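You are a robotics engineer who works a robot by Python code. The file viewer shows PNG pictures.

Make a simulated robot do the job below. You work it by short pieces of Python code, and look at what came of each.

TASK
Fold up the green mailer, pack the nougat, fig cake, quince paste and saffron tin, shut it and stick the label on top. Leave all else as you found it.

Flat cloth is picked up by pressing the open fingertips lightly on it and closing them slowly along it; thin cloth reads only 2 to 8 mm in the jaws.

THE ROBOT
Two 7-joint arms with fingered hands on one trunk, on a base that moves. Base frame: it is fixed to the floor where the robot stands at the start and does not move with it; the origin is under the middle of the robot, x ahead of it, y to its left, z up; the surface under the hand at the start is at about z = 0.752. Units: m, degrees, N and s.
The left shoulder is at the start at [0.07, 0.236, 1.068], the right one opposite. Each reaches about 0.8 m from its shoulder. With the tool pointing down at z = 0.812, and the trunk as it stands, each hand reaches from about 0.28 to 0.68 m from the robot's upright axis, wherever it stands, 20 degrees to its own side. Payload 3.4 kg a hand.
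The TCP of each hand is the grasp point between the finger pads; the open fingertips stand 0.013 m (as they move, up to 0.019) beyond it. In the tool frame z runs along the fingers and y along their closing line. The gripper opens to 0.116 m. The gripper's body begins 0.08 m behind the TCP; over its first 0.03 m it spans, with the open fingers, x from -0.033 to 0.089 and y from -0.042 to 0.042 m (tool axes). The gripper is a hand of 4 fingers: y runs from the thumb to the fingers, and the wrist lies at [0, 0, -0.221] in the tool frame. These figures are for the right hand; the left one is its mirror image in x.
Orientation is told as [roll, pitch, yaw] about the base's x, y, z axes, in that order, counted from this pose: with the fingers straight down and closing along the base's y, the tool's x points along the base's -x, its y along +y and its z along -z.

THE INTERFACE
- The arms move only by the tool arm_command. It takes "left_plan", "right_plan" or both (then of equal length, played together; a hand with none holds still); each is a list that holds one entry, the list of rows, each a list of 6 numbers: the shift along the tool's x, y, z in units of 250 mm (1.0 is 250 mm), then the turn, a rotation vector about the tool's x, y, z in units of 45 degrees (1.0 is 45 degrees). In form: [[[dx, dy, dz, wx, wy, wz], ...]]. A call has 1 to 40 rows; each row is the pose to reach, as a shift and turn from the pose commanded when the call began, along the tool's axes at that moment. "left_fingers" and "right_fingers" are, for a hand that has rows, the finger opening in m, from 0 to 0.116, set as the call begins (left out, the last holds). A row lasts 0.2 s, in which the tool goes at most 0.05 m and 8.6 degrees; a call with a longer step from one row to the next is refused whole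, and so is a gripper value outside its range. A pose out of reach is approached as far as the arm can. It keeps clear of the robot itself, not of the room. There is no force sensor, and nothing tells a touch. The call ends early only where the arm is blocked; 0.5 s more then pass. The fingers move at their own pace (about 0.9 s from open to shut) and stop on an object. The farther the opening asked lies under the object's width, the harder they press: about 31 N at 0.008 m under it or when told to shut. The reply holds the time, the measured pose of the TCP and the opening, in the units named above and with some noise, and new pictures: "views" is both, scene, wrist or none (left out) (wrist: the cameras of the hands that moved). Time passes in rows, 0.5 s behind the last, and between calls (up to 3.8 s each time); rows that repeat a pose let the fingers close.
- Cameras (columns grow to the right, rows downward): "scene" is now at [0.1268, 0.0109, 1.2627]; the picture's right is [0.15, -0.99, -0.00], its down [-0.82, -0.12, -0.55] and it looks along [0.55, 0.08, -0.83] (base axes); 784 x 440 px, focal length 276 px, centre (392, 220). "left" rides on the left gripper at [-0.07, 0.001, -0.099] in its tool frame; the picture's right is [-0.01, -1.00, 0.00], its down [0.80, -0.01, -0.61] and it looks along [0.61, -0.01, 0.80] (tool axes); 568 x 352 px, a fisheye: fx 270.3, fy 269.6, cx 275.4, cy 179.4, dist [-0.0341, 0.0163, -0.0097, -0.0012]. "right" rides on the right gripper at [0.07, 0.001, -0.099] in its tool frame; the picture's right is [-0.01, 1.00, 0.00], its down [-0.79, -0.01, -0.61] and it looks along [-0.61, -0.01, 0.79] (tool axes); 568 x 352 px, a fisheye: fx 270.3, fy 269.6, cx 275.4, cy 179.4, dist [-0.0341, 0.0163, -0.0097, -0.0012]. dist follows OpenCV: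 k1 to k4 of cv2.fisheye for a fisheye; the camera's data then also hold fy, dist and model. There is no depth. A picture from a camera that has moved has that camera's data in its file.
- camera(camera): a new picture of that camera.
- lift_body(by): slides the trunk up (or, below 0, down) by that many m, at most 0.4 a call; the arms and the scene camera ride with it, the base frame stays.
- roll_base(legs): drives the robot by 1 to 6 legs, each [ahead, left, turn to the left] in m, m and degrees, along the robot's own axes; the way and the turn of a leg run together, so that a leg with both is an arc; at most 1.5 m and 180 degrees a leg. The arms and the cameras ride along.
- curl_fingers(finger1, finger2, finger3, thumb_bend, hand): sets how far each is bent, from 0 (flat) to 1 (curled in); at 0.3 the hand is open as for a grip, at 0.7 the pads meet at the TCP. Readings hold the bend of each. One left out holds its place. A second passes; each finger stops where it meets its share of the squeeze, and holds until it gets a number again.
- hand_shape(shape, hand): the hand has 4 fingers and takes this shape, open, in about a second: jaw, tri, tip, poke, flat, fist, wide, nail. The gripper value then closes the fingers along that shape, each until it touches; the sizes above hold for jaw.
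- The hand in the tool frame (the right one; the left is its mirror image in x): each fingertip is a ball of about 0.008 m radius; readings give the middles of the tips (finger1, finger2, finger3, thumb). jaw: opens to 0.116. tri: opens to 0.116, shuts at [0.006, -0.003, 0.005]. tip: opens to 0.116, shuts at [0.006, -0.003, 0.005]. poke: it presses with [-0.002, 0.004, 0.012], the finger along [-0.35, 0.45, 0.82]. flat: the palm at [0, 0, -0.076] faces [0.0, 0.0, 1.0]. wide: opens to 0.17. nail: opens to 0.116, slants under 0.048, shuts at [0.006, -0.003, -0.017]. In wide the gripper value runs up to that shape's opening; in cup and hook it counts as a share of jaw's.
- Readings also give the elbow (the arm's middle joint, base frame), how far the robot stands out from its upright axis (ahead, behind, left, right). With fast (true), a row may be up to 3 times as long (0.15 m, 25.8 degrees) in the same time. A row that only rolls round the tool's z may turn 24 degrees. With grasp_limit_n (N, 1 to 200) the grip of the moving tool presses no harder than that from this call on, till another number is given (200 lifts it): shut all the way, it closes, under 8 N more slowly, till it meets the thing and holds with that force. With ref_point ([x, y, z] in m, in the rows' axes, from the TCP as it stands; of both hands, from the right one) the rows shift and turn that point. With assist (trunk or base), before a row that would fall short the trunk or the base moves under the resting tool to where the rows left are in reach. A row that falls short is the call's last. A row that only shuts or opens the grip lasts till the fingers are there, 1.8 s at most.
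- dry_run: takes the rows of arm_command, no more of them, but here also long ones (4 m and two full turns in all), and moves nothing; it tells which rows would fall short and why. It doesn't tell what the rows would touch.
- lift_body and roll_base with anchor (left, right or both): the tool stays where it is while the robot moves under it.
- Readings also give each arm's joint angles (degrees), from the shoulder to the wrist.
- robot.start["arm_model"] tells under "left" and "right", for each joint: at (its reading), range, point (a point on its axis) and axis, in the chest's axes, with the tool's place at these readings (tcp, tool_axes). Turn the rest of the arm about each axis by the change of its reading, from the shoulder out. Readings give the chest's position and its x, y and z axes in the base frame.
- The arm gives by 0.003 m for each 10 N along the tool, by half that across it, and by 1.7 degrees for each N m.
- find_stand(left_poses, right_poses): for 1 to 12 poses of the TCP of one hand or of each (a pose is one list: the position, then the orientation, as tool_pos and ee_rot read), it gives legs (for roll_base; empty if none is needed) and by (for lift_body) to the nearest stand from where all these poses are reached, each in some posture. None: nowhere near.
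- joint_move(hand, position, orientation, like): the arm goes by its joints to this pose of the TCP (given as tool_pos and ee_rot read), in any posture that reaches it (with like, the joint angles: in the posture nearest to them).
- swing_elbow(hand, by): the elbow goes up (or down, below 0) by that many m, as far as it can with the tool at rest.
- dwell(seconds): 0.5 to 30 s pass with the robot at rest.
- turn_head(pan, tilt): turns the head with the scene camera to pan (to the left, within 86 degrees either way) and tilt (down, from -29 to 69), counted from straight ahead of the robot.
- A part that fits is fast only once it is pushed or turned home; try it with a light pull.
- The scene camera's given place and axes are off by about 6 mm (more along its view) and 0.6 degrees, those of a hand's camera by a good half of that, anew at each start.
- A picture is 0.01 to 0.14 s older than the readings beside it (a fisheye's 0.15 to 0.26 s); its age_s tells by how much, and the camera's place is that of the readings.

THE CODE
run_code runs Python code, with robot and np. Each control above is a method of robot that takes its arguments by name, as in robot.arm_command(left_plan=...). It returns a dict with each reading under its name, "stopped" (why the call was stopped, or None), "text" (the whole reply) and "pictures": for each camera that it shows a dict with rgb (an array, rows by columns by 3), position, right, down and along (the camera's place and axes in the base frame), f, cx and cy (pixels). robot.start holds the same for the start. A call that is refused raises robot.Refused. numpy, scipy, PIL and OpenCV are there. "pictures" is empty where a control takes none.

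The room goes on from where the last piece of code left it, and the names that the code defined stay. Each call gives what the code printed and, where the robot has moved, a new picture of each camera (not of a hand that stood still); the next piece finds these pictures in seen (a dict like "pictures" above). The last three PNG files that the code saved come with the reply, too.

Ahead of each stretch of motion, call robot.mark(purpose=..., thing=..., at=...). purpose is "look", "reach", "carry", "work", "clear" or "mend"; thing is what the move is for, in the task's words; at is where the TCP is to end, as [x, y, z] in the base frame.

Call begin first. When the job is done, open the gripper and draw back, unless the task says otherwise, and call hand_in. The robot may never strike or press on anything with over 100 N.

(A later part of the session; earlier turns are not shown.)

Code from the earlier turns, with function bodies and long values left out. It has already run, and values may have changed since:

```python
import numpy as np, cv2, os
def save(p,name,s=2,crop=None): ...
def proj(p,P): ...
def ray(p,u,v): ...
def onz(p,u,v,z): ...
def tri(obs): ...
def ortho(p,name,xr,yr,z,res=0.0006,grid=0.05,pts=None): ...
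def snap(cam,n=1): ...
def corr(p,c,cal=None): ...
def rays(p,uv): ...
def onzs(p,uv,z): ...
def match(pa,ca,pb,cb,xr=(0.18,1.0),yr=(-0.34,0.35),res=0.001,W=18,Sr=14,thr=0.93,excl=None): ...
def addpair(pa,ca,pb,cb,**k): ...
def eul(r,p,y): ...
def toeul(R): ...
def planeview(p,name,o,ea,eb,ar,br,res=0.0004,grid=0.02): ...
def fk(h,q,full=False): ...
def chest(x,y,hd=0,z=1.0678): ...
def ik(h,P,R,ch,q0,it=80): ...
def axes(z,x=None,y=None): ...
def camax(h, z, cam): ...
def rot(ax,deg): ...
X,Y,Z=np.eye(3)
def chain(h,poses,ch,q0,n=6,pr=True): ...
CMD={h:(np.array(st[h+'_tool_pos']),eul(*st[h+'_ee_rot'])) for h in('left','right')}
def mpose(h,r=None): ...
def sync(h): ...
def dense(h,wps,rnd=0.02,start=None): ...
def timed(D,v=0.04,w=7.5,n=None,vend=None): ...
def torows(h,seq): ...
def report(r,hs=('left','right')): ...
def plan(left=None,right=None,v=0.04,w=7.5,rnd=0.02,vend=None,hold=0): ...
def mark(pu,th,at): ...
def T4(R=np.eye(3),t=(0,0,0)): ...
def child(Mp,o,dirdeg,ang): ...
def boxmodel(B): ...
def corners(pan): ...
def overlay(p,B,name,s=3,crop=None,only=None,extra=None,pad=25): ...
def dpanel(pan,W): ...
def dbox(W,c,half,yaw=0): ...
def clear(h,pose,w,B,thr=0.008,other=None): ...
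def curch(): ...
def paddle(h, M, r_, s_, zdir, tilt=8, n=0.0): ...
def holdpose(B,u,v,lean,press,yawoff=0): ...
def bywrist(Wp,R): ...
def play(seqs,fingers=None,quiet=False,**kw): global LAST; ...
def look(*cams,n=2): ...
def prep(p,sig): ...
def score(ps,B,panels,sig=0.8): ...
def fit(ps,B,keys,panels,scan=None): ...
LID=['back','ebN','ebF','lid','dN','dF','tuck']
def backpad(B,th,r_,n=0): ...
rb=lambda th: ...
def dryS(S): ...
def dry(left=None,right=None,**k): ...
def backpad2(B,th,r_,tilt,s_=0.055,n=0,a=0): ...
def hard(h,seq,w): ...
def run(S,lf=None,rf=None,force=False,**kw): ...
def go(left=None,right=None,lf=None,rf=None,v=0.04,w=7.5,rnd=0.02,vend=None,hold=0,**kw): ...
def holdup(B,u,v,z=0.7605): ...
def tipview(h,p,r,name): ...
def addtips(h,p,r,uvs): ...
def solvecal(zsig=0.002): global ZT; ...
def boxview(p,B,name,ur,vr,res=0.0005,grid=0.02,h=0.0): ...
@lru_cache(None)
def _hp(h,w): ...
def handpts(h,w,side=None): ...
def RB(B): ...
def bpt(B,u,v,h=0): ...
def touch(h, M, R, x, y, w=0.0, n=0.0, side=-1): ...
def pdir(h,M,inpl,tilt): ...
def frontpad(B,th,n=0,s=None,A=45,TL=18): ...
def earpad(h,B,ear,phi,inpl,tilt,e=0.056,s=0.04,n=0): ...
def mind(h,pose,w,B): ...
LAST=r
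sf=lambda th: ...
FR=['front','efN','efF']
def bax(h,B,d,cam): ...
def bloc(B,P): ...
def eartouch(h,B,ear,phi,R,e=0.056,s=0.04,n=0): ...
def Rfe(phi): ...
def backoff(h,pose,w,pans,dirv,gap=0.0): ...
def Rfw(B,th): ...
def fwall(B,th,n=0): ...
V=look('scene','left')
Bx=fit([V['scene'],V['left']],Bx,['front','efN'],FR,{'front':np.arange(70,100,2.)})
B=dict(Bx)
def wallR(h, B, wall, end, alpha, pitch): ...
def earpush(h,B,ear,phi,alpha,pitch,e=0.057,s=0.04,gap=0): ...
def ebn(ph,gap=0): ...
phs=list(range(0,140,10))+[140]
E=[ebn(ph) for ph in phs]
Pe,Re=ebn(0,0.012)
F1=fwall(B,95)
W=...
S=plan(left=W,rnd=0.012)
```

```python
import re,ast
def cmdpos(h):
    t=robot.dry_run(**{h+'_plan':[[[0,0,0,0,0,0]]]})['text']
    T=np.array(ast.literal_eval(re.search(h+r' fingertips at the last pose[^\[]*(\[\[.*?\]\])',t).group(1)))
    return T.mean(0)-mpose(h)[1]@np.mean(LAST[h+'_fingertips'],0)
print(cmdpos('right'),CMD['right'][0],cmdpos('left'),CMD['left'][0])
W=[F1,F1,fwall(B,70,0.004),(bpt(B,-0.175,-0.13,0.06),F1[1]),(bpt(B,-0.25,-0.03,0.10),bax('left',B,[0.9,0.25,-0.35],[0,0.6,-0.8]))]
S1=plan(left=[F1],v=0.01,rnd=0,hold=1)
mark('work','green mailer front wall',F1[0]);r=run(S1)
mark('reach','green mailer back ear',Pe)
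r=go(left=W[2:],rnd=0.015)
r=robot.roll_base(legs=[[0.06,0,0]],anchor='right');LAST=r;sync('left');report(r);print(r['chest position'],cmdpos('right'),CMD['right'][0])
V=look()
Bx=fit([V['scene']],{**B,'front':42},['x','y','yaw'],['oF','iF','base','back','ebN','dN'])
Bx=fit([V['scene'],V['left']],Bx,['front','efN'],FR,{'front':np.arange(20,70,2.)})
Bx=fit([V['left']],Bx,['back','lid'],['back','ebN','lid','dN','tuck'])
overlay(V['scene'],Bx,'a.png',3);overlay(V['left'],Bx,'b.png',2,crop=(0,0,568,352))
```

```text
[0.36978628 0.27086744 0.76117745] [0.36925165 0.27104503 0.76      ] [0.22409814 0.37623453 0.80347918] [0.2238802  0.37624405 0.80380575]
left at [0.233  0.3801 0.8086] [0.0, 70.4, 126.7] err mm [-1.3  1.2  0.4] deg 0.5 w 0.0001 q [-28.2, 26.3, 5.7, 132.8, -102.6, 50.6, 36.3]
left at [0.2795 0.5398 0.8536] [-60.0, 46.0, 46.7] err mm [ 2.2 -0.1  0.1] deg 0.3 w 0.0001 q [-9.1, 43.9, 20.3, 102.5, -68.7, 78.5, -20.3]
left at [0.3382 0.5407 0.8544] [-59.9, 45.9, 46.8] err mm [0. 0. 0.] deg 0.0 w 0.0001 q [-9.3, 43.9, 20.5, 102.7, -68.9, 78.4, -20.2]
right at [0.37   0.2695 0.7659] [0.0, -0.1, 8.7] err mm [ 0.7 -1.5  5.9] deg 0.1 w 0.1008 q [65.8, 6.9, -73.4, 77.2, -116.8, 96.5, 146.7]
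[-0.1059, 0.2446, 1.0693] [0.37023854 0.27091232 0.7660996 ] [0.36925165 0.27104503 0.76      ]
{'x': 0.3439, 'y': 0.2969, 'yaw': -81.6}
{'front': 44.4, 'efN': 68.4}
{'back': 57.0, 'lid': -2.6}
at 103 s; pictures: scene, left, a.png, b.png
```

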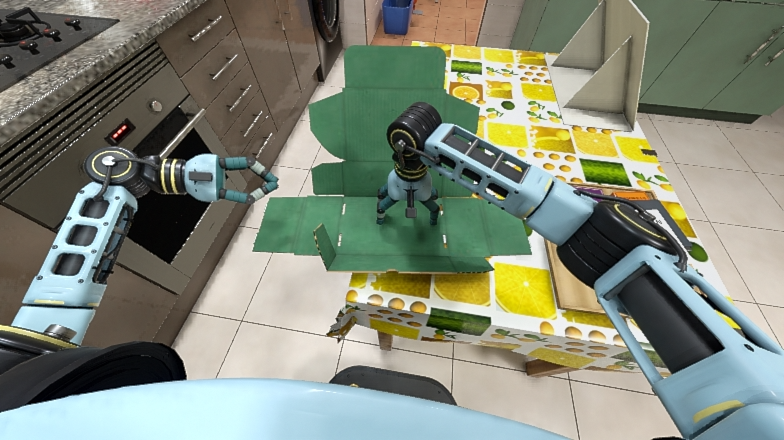

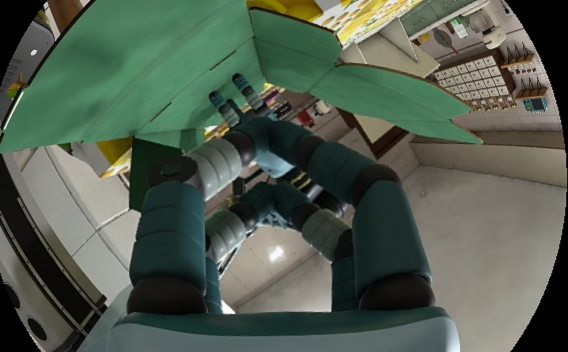

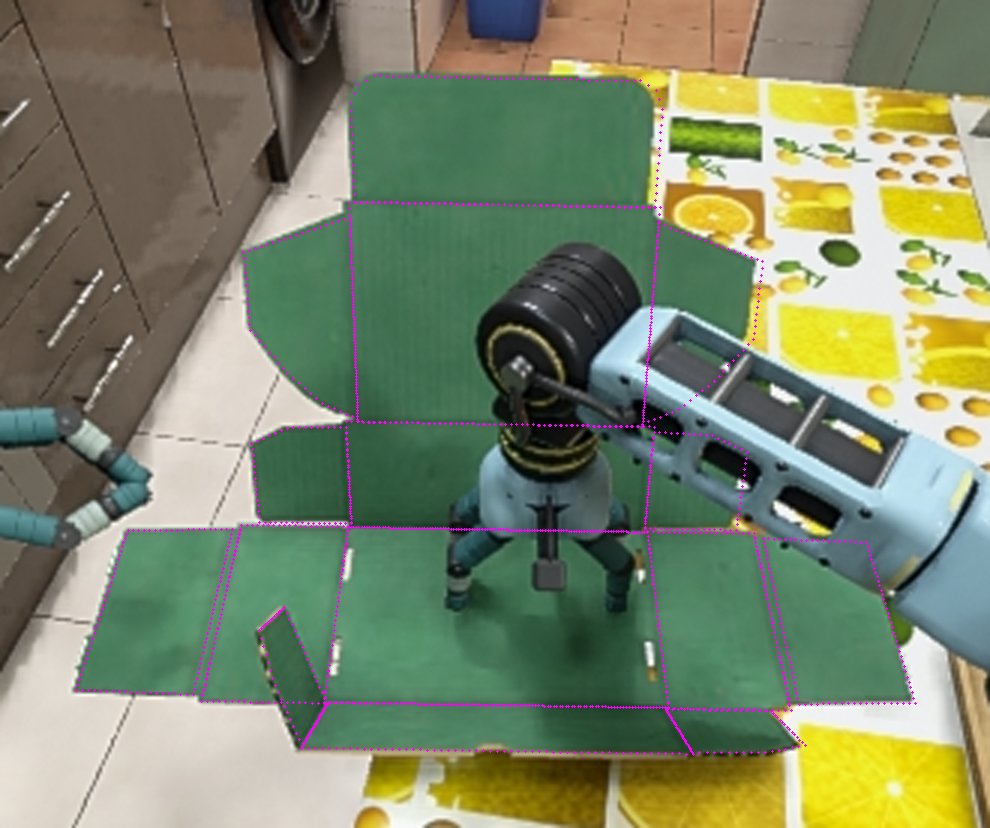

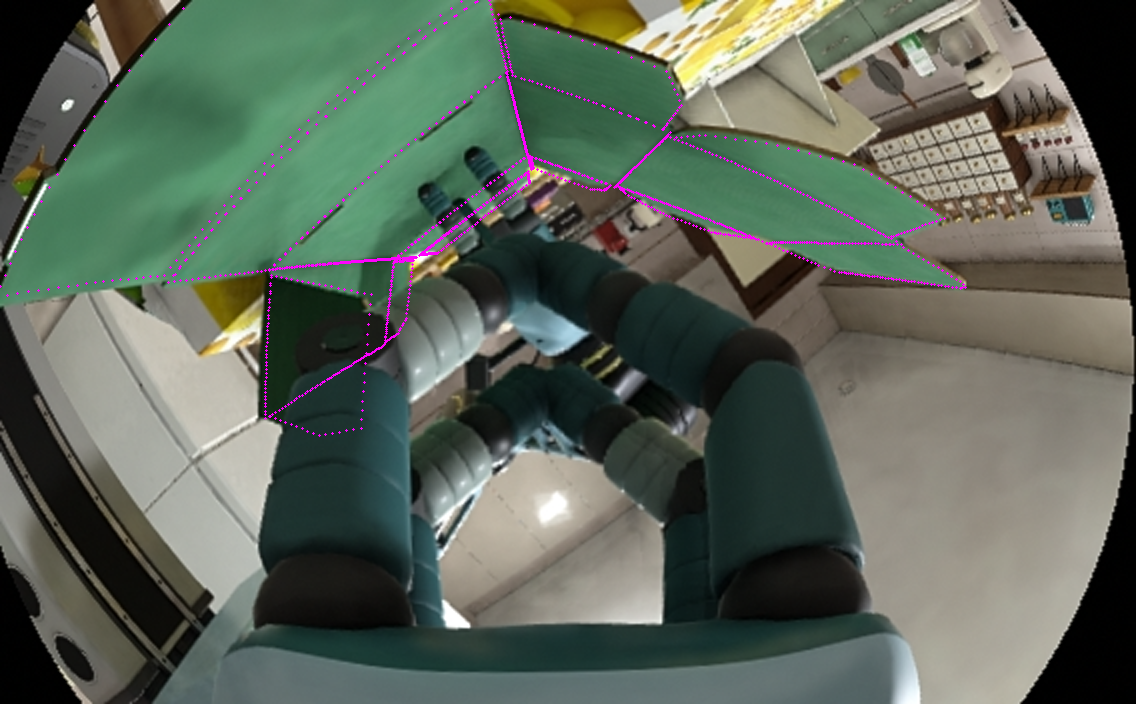

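```python
B=dict(Bx);sync('right');PR,RR=CMD['right']
Pe,Re=ebn(0,0.010)
phs=list(range(0,140,10))+[140]
E=[ebn(ph) for ph in phs]
W=[(Pe+RB(B)@[-0.055,0.0,0.018],Re),(Pe,Re)]
S=plan(left=W,right=[(PR+[0,0,-0.0065],RR)],rnd=0.012)
print([(i,c) for i,p in enumerate(S['left']) for c in [clear('left',p,0,B,0.008)] if c])
if dry(left=W+E):
    mark('reach','green mailer back ear',Pe)
    r=run(S,force=True)
    mark('work','green mailer back ear',E[-1][0])
    r=go(left=E,v=0.018,w=6,rnd=0.004)
    V=look()
    Bx=fit([V['scene'],V['right']],{**B,'ebN':128},['back','lid','ebN'],LID,{'back':np.arange(40,80,2.)})
    overlay(V['scene'],Bx,'a.png',3);overlay(V['right'],Bx,'b.png',2,crop=(0,0,568,352))
```

```text
[]
12 rows: every row is in reach
left at [0.4541 0.4903 0.772 ] [-70.9, 32.7, 17.8] err mm [-1.8  0.1 -0. ] deg 0.1 w 0.0001 q [43.4, 28.4, -13.8, 35.7, -76.9, 95.3, -68.3]
right at [0.3704 0.2699 0.7659] [0.1, -0.1, 8.8] err mm [0.4 0.4 6.5] deg 0.1 w 0.1005 q [65.9, 6.6, -73.3, 76.6, -116.6, 96.5, 146.4]
left at [0.3764 0.3784 0.815 ] [-44.5, 23.7, 55.4] err mm [-1.2  0.8  0.2] deg 0.2 w 0.0001 q [10.8, 40.6, -15.7, 118.9, -113.8, 66.6, 6.5]
{'back': 55.7, 'lid': 7.1, 'ebN': 126.9}
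at 108 s; pictures: scene, left, a.png, b.png
```

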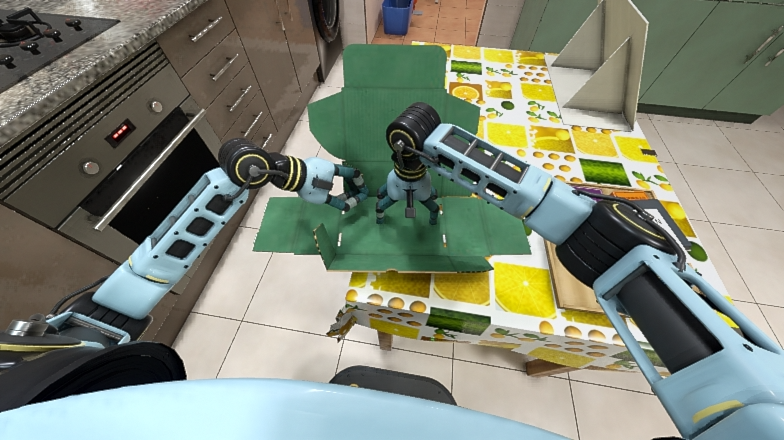

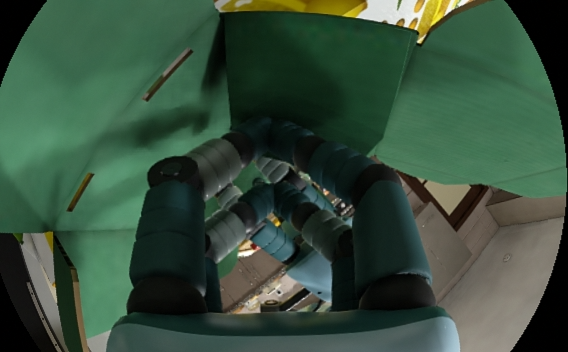

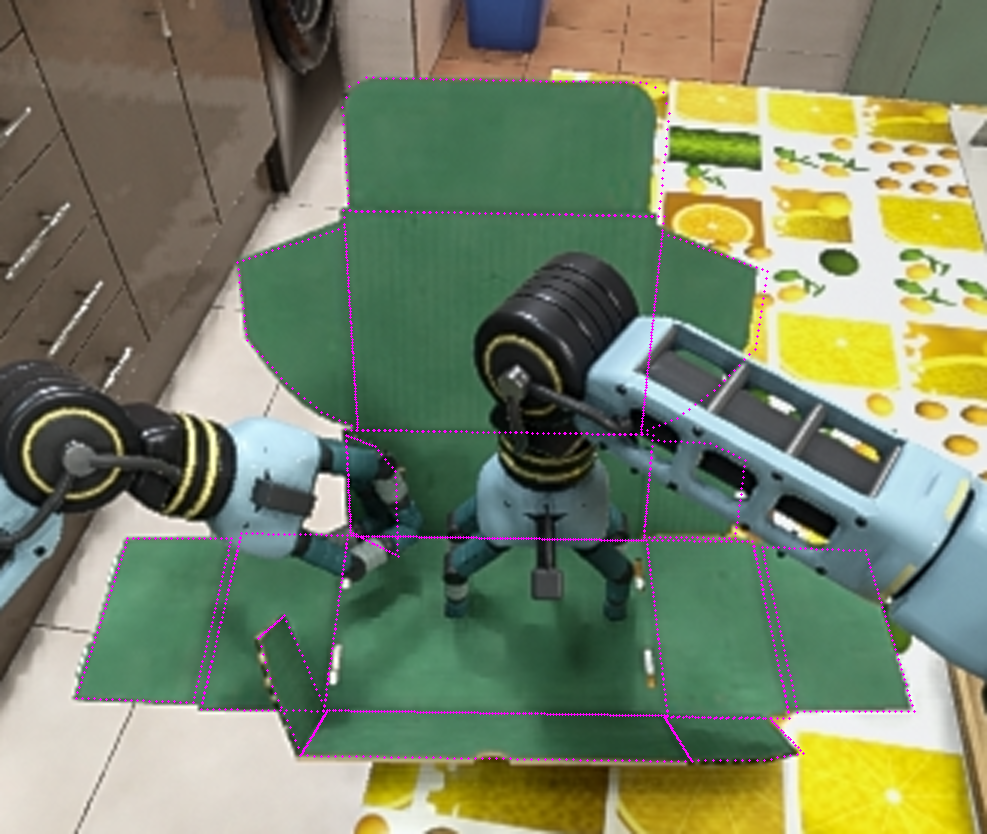

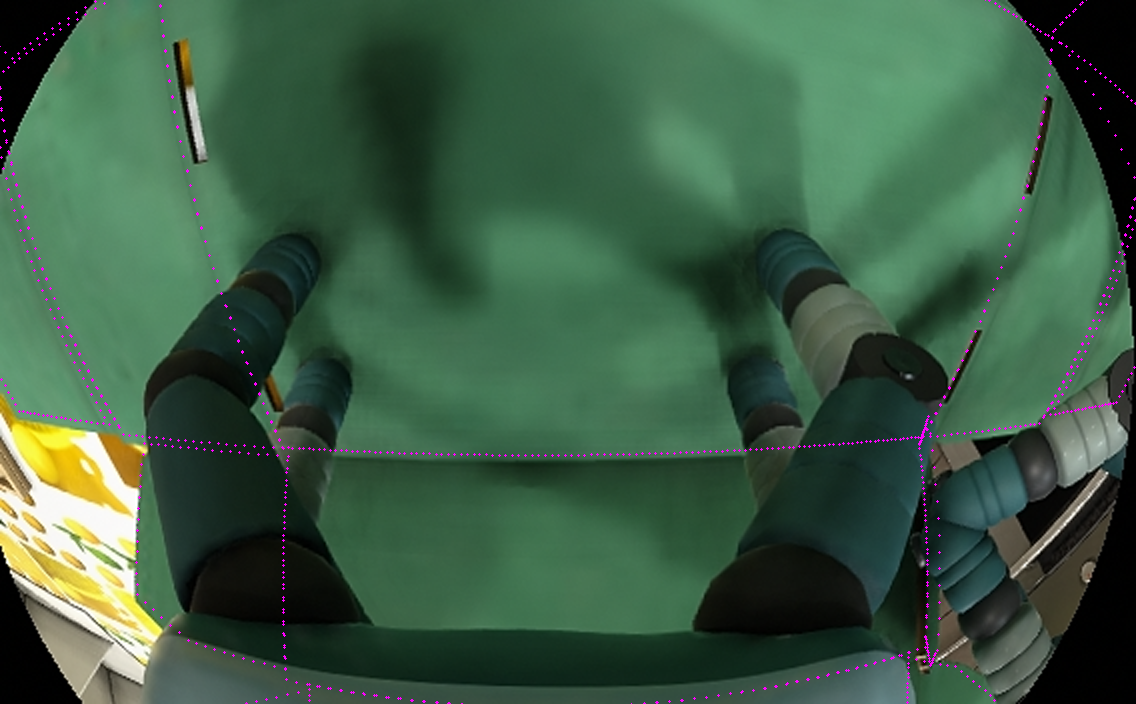

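```python
B.update(back=57,lid=-3,ebN=70,front=44,efN=69)
def Rsw(B,th,h='left',az=None):
    p=np.radians(np.interp(th,[0,40,110],[-6,4,38]));a=np.radians(np.interp(th,[0,110],[38,18]) if az is None else az);sg=1 if h=='left' else -1
    return bax(h,B,[sg*np.cos(p)*np.cos(a),np.cos(p)*np.sin(a),-np.sin(p)],[0,0,-1])
def swall(B,th,gap=0,x=0.058):
    Pm=boxmodel({**B,'oN':th});M=Pm['iN'][0]   # y of this frame is -v
    p=touch('left',M,Rsw(B,th),x,0.02)
    return backoff('left',p,0,[Pm['iN']],-M[:3,2],gap)
PL,RL=CMD['left']
P0,Rp=swall(B,0,0.008)
W=[(PL+RB(B)@[-0.06,-0.012,0.012],RL),(bpt(B,-0.29,-0.02,0.085),bax('left',B,[0.72,0.6,-0.35],[0,0.3,-1])),(bpt(B,-0.335,-0.085,0.02),Rp),(bpt(B,-0.325,-0.075,-0.038),Rp),(P0,Rp)]
S=plan(left=W,rnd=0.012)
print([(i,c) for i,p in enumerate(S['left']) for c in [clear('left',p,0,B,0.008)] if c])
ths=list(range(0,110,8))+[112]
A=[swall(B,th) for th in ths]
for p,th in list(zip(A,ths))[::2]: print(th,clear('left',p,0,{**B,'oN':th,'ebN':max(70,th),'efN':max(70,th)},0.01,('right',mpose('right'),0.1)),clear('right',mpose('right'),0.1,{**B,'oN':th,'iN':10},0.025)[3:])
dry(left=W+A)
```

```text
[(0, ['ebN:prox 1']), (1, ['ebN:mid -10']), (17, ['iN:tip 8'])]
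0 ['iN:tip -0'] []
16 ['iN:tip 0'] []
32 ['iN:tip -0'] []
48 ['iN:tip 0'] []
64 ['iN:tip -0'] []
80 ['iN:tip -0'] []
96 ['iN:tip 0'] []
112 ['iN:tip 0'] []
25 rows: every row is in reach
at 108 s; pictures: scene
```

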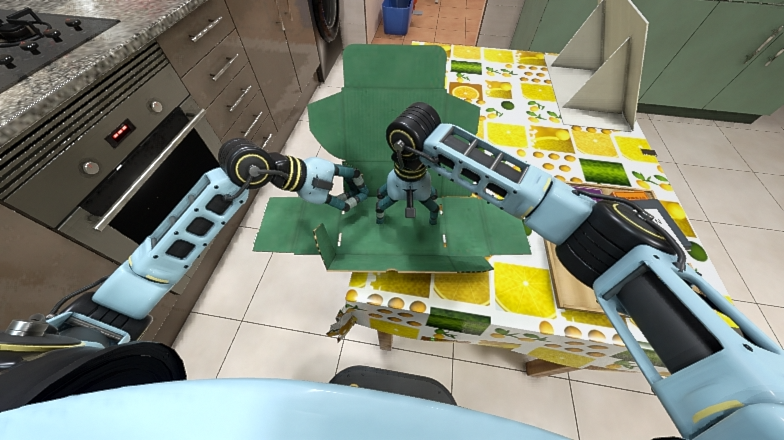

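```python
mark('reach','green mailer left side wall',P0)
r=run(S)
V=look()
Bx=fit([V['scene']],B,['x','y','yaw'],['oF','iF','oN','iN','base','front'])
Bx=fit([V['scene'],V['right']],Bx,['back','ebN','efN','front'],['back','ebN','efN','front','efF','ebF'])
overlay(V['scene'],Bx,'a.png',3)
```

```text
left at [0.2822 0.5605 0.7162] [-180.0, 84.0, -43.6] err mm [-0.8  0.9  0.3] deg 0.0 w 0.0001 q [-19.9, 11.5, 30.4, 82.9, -59.4, 79.5, -19.7]
{'x': 0.3441, 'y': 0.2972, 'yaw': -81.4}
{'back': 57.0, 'ebN': 64.6, 'efN': 68.8, 'front': 44.6}
at 113 s; pictures: scene, left, a.png
```

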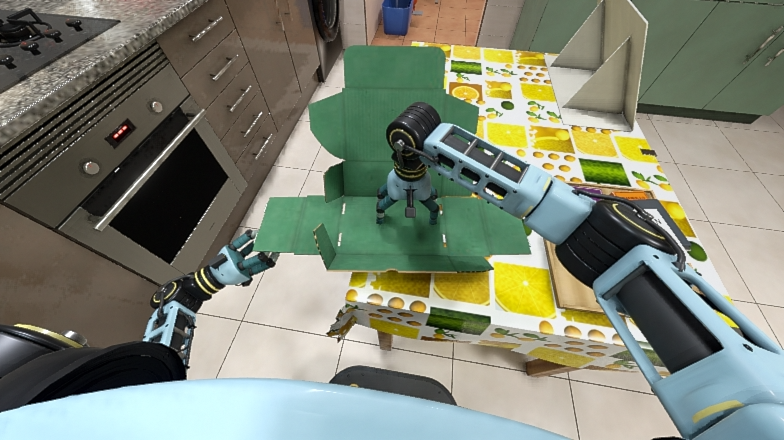

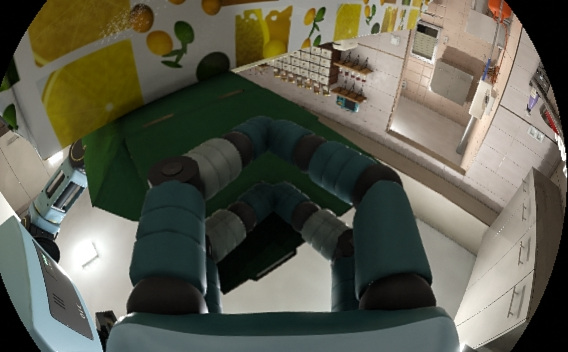

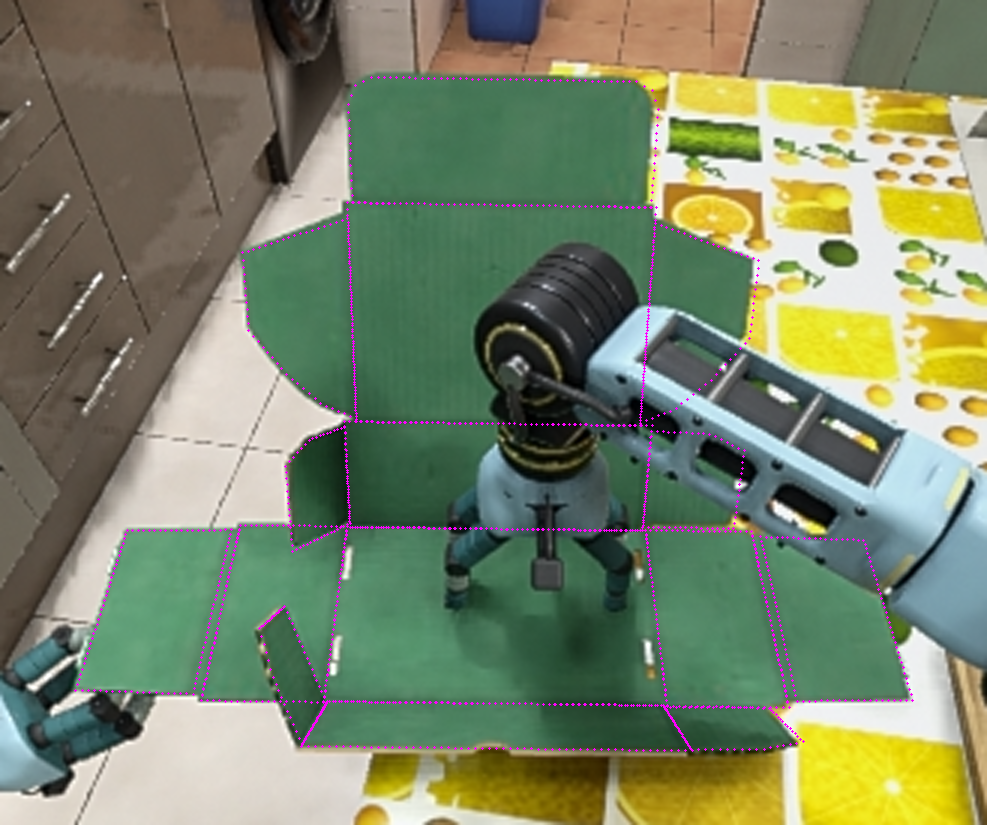

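```python
B=dict(Bx)
A=[swall(B,th) for th in list(range(0,100,8))+[102]]
mark('work','green mailer left side wall',A[-1][0])
r=go(left=A,v=0.028,w=6,rnd=0.006)
V=look()
NS=['oN','rN','iN','ebN','efN','front']
Bx=fit([V['scene'],V['right'],V['left']],{**B,'oN':95,'rN':5,'iN':5,'ebN':95,'efN':95},['oN','rN','iN','ebN','efN','front'],NS)
overlay(V['scene'],Bx,'a.png',4,crop=(280,110,500,290));overlay(V['right'],Bx,'b.png',2,crop=(0,0,568,352))
```

```text
left at [0.3043 0.4054 0.8889] [0.1, 56.1, 118.3] err mm [-1.6 -0.2  0.4] deg 0.3 w 0.0001 q [-8.3, 53.0, 7.4, 134.7, -92.8, 63.2, 60.2]
{'oN': 94.2, 'rN': 7.7, 'iN': 6.6, 'ebN': 95.2, 'efN': 95.2, 'front': 42.5}
at 115 s; pictures: scene, left, a.png, b.png
```

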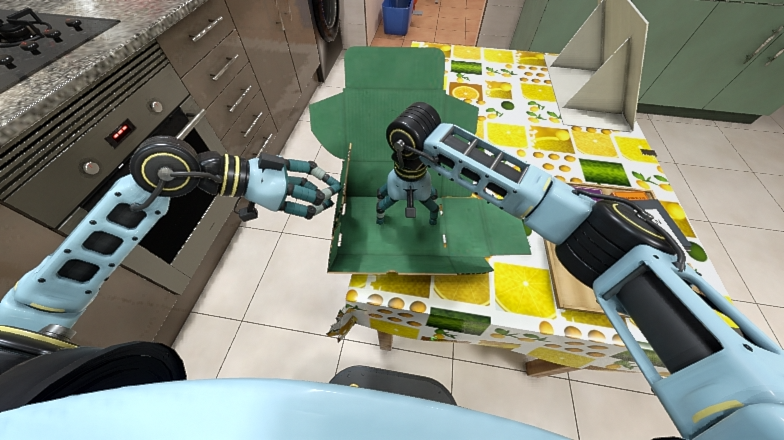

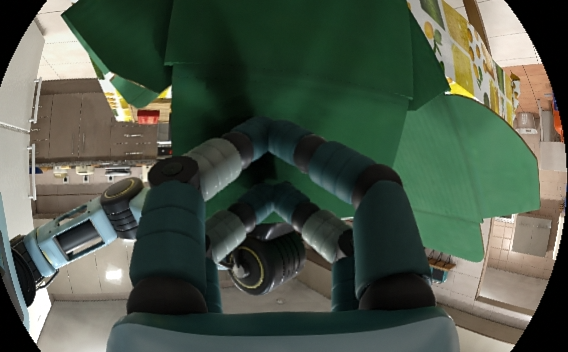

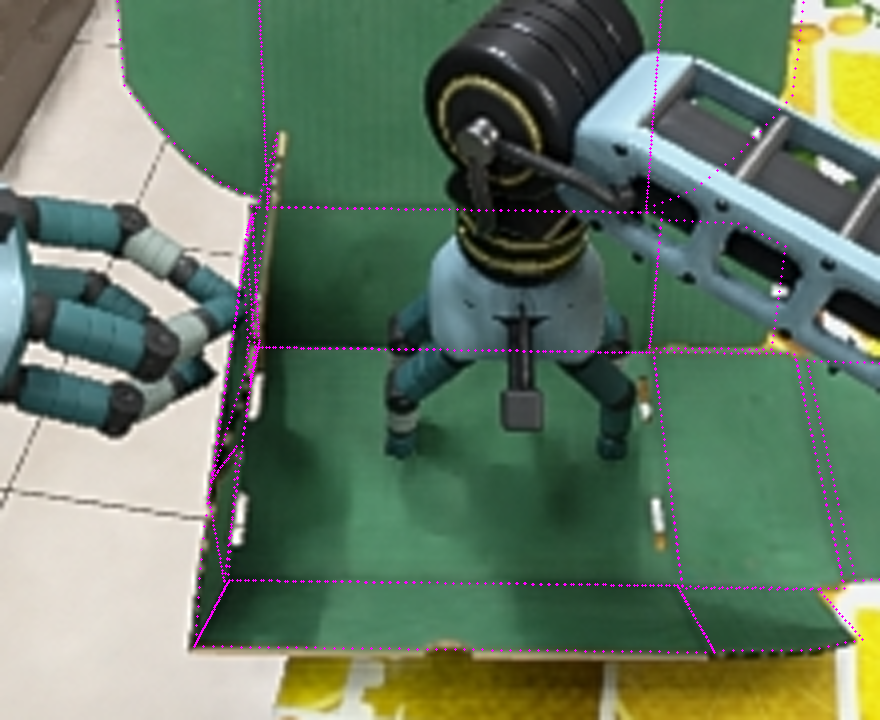

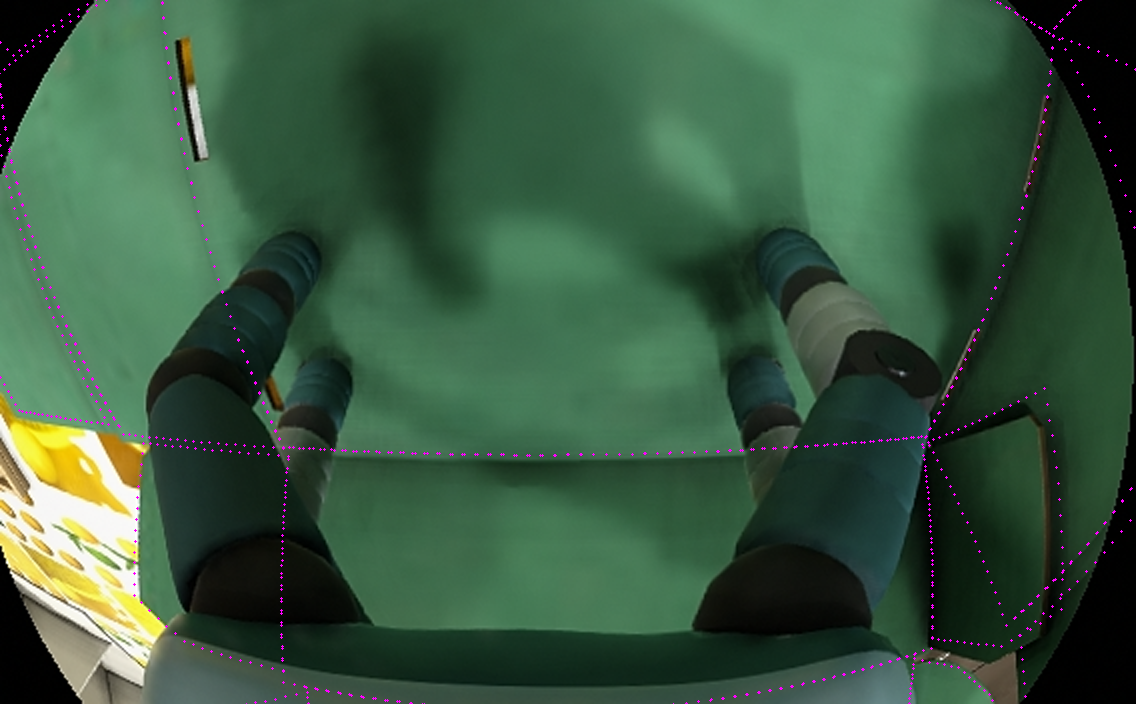

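```python
A=[swall(B,th) for th in (107,112,118)]
print(bloc(B,mpose('right')[0]),clear('right',mpose('right'),0.1,{**B,'oN':106,'rN':14,'iN':14},0.04),clear('left',A[-1],0,None,0.04,('right',mpose('right'),0.1)))
mark('work','green mailer left side wall',A[-1][0])
r=go(left=A,v=0.015,w=6,rnd=0.004)
V=look()
Bx=fit([V['scene'],V['left']],{**B,'oN':105,'rN':12,'iN':12,'ebN':112,'efN':110,'front':40},['oN','rN','iN','ebN','efN','front'],NS)
overlay(V['scene'],Bx,'a.png',4,crop=(280,110,500,290));overlay(V['left'],Bx,'b.png',2,crop=(0,0,568,352))
```

```text
[0.03101111 0.02175501 0.0123    ] ['table:tip 1', 'base:tip -1', 'back:tip 28', 'ebF:tip 37', 'iN:palm 28', 'oF:tip 21'] []
left at [0.3122 0.3648 0.8832] [-0.2, 51.7, 116.0] err mm [-0.4  0.1  0.9] deg 0.6 w 0.0001 q [8.2, 52.6, -10.5, 134.0, -101.5, 65.6, 69.8]
{'oN': 109.2, 'rN': 11.8, 'iN': 10.1, 'ebN': 116.4, 'efN': 104.6, 'front': 41.7}
at 117 s; pictures: scene, left, a.png, b.png
```

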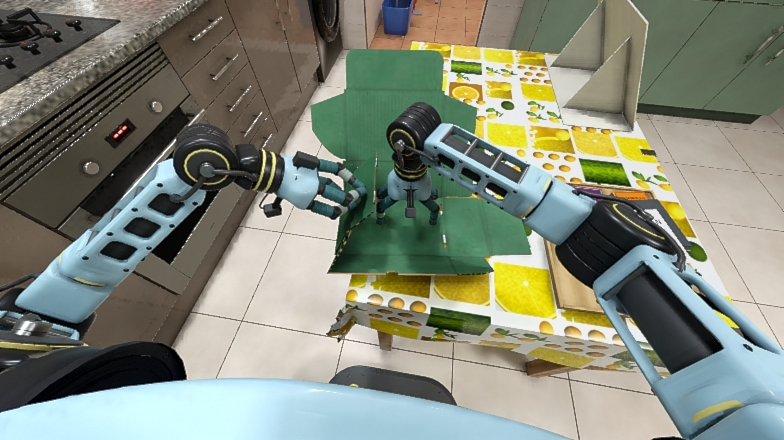

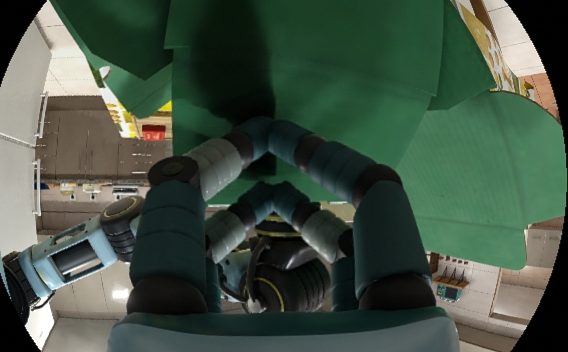

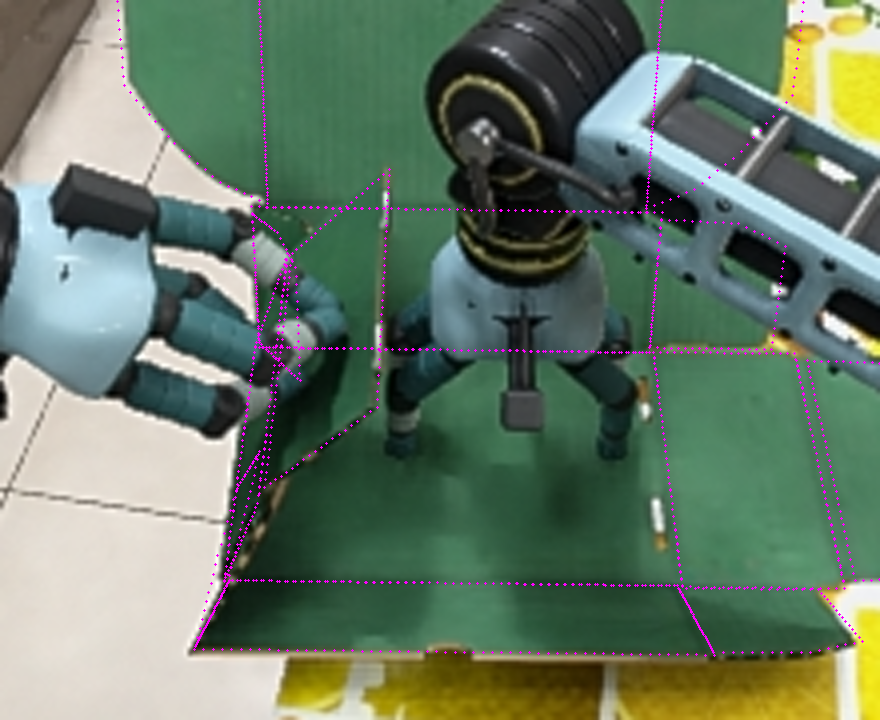

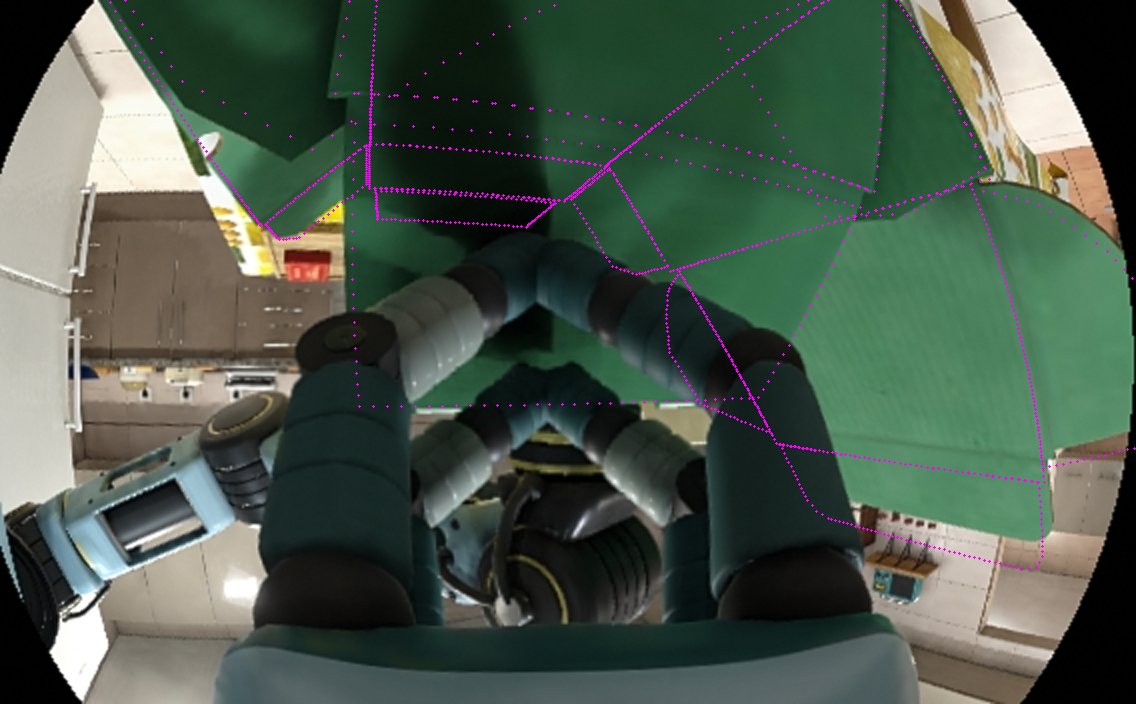

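```python
B.update(oN=57,rN=2,iN=2,ebN=70,efN=72,front=43,back=56)
ln=np.radians(14)
Rpin=bax('left',B,[np.sin(ln),0,-np.cos(ln)],-X)
UP=-0.04
W=[swall(B,100),swall(B,80),swall(B,60,0.004),(bpt(B,-0.25,-0.115,0.125),Rsw(B,70)),(bpt(B,-0.15,-0.165,0.15),bax('left',B,[0.62,0.1,-0.78],[-1,0,-0.3])),(bpt(B,UP-0.012,-0.105,0.105),Rpin)]
W2=[(bpt(B,UP,-0.098,0.052),Rpin)]
S=plan(left=W+W2,rnd=0.015)
print([(i,c) for i,p in enumerate(S['left']) for c in [clear('left',p,0.0 if i<12 else 0.10,B,0.012,('right',mpose('right'),0.1))] if c and i>4])
print(dryS(S))
print(clear('left',(bpt(B,UP,-0.0785,0.05),Rpin),0.002,{**B,'front':89},0.025,('right',mpose('right'),0.1)))
```

```text
[(5, ['iN:tip 11']), (16, ['front:tip 12']), (17, ['front:mid 9'])]
(False, '18 rows: left hand would fall short: row 9, 10, 11, 12, 13, 14, 15, 16, 17, 18 (row 9: joint 4 at its end (1 is at the shoulder); short by 0.006 m and 2.0 degrees; another posture of the arm reaches the last pose; with assist the robot looks for a place from which the rows are in reach)')
['front:tip -0']
at 118 s; pictures: scene
```

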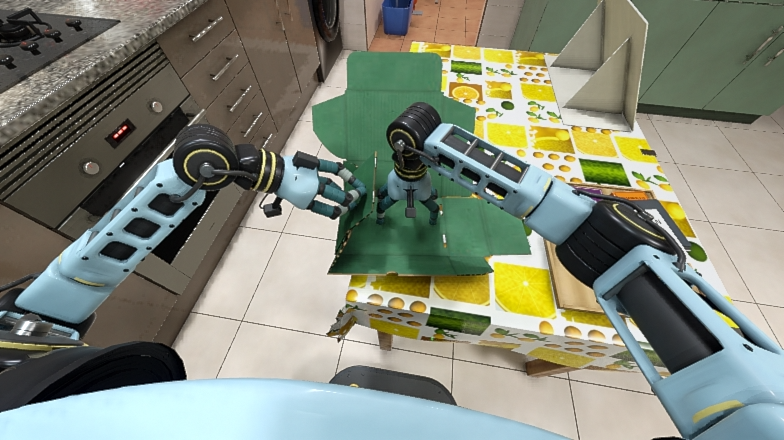

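```python
W=[swall(B,100),swall(B,80),swall(B,60,0.004),(bpt(B,-0.245,-0.10,0.135),bax('left',B,[0.82,0.0,-0.57],[0,0,-1])),(bpt(B,-0.15,-0.14,0.16),bax('left',B,[0.5,-0.15,-0.85],[-1,0,-0.3])),(bpt(B,UP-0.012,-0.105,0.115),Rpin)]
S=plan(left=W,rnd=0.015)
print([(i,c) for i,p in enumerate(S['left']) for c in [clear('left',p,0.0,B,0.012,('right',mpose('right'),0.1))] if c and i>3])
if dry(left=W+W2):
    mark('reach','green mailer front wall',W2[-1][0])
    r=run(S)
    V=look()
    Bx=fit([V['scene'],V['left'],V['right']],B,['oN','rN','iN','ebN','efN','front'],NS)
    overlay(V['scene'],Bx,'a.png',4,crop=(260,110,540,290));overlay(V['left'],Bx,'b.png',2,crop=(0,0,568,352))
```

```text
[(4, ['iN:tip -2']), (5, ['iN:tip 1']), (6, ['iN:tip 4']), (7, ['iN:tip 11'])]
18 rows: every row is in reach
left at [0.2306 0.3349 0.8684] [-0.1, 13.9, 98.5] err mm [-1.9  2.  -0.1] deg 0.2 w 0.0001 q [-42.7, 140.1, 46.5, 134.5, -67.0, 47.2, 82.3]
{'oN': 48.4, 'rN': 8.2, 'iN': 4.3, 'ebN': 71.0, 'efN': 75.5, 'front': 37.7}
at 123 s; pictures: scene, left, a.png, b.png
```

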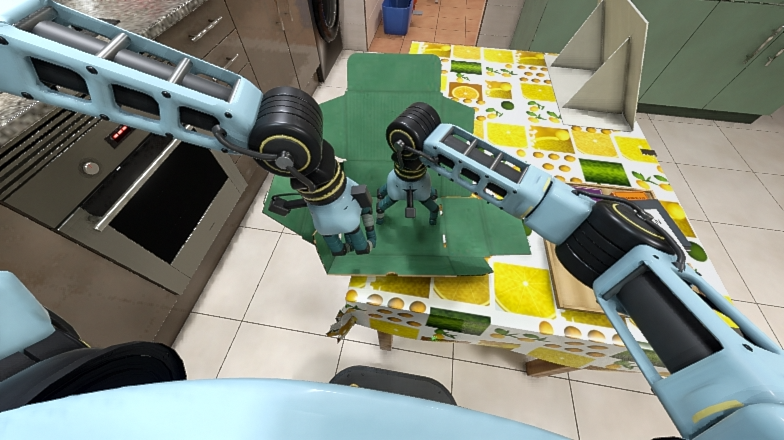

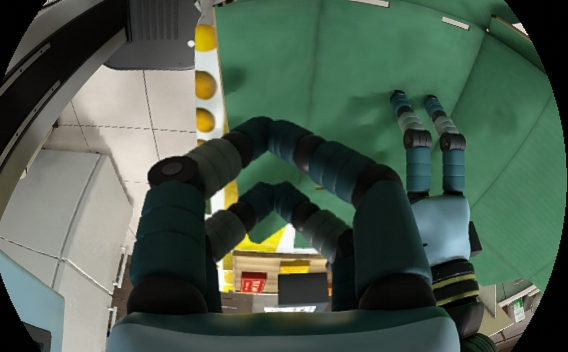

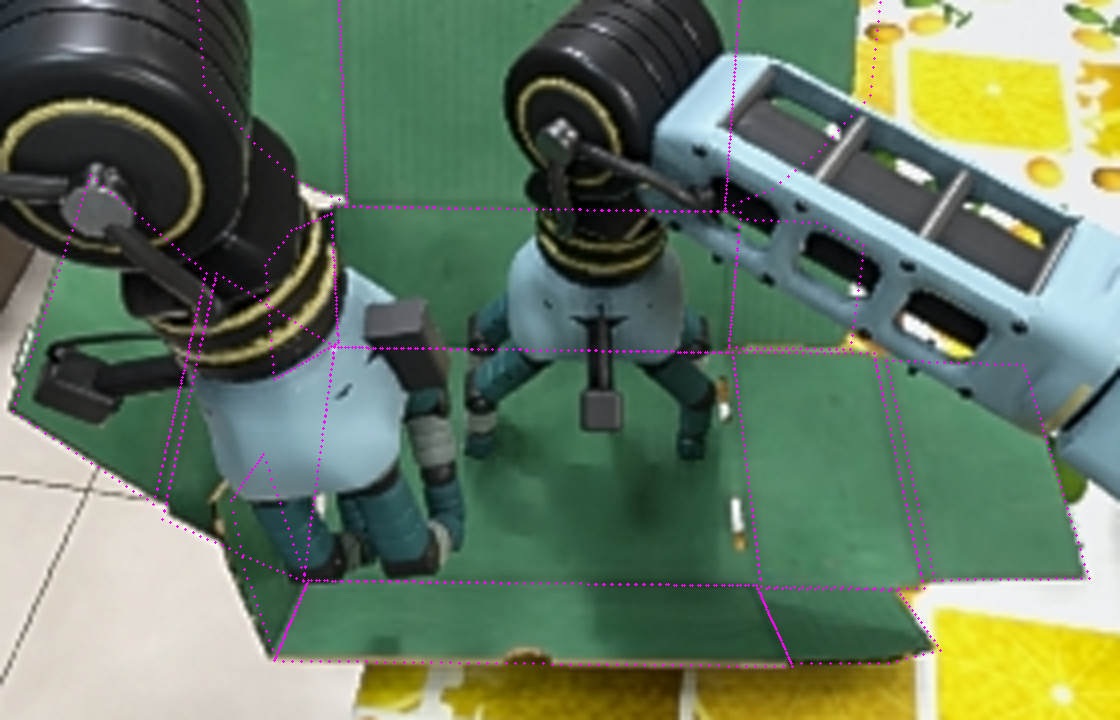

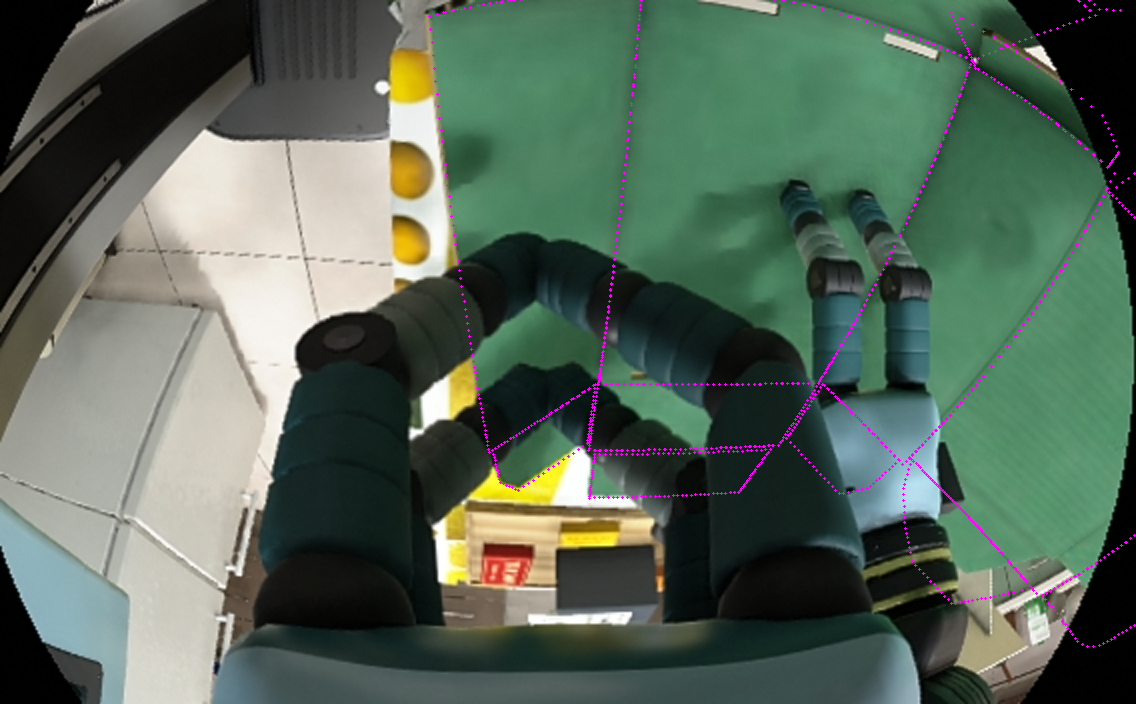

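```python
B=dict(Bx)
Bb=fit([V['left']],{**B,'back':52},['back','lid'],['back','lid','tuck','dF','ebF']);B.update(back=Bb['back'],lid=Bb['lid'])
W2=[(bpt(B,UP-0.006,-0.108,0.075),Rpin),(bpt(B,UP,-0.108,0.040),Rpin)]
print([clear('left',p,0.09,B,0.015,('right',mpose('right'),0.1)) for p in W2])
r=go(left=W2,lf=0.09,v=0.018,rnd=0.01)
mark('work','green mailer front wall',bpt(B,UP,-0.0785,0.05))
r=go(left=[(bpt(B,UP,-0.100,0.047),Rpin),(bpt(B,UP,-0.0785,0.050),Rpin)],lf=0.022,v=0.008,rnd=0.004)
V=look()
Bx=fit([V['scene'],V['left'],V['right']],{**B,'front':80,'efN':85},['front'],['front','efF'],{'front':np.arange(60,95,2.)})
overlay(V['scene'],Bx,'a.png',4,crop=(260,110,540,290));overlay(V['left'],Bx,'b.png',2,crop=(0,0,568,352))
```

```text
{'back': 49.8, 'lid': 0.7}
[[], ['front:mid 11', 'efN:cam 11']]
left at [0.2302 0.32   0.7943] [-0.1, 13.9, 98.5] err mm [-1.2 -0.6  0.8] deg 0.2 w 0.0904 q [-57.5, 145.4, 45.7, 132.2, -86.0, 41.3, 94.5]
left at [0.258  0.3255 0.8029] [0.1, 13.9, 98.6] err mm [-2.5  0.5 -0.6] deg 0.1 w 0.0198 q [-58.0, 144.4, 47.1, 126.8, -79.8, 43.5, 86.2]
{'front': 64.4}
at 127 s; pictures: scene, left, a.png, b.png
```

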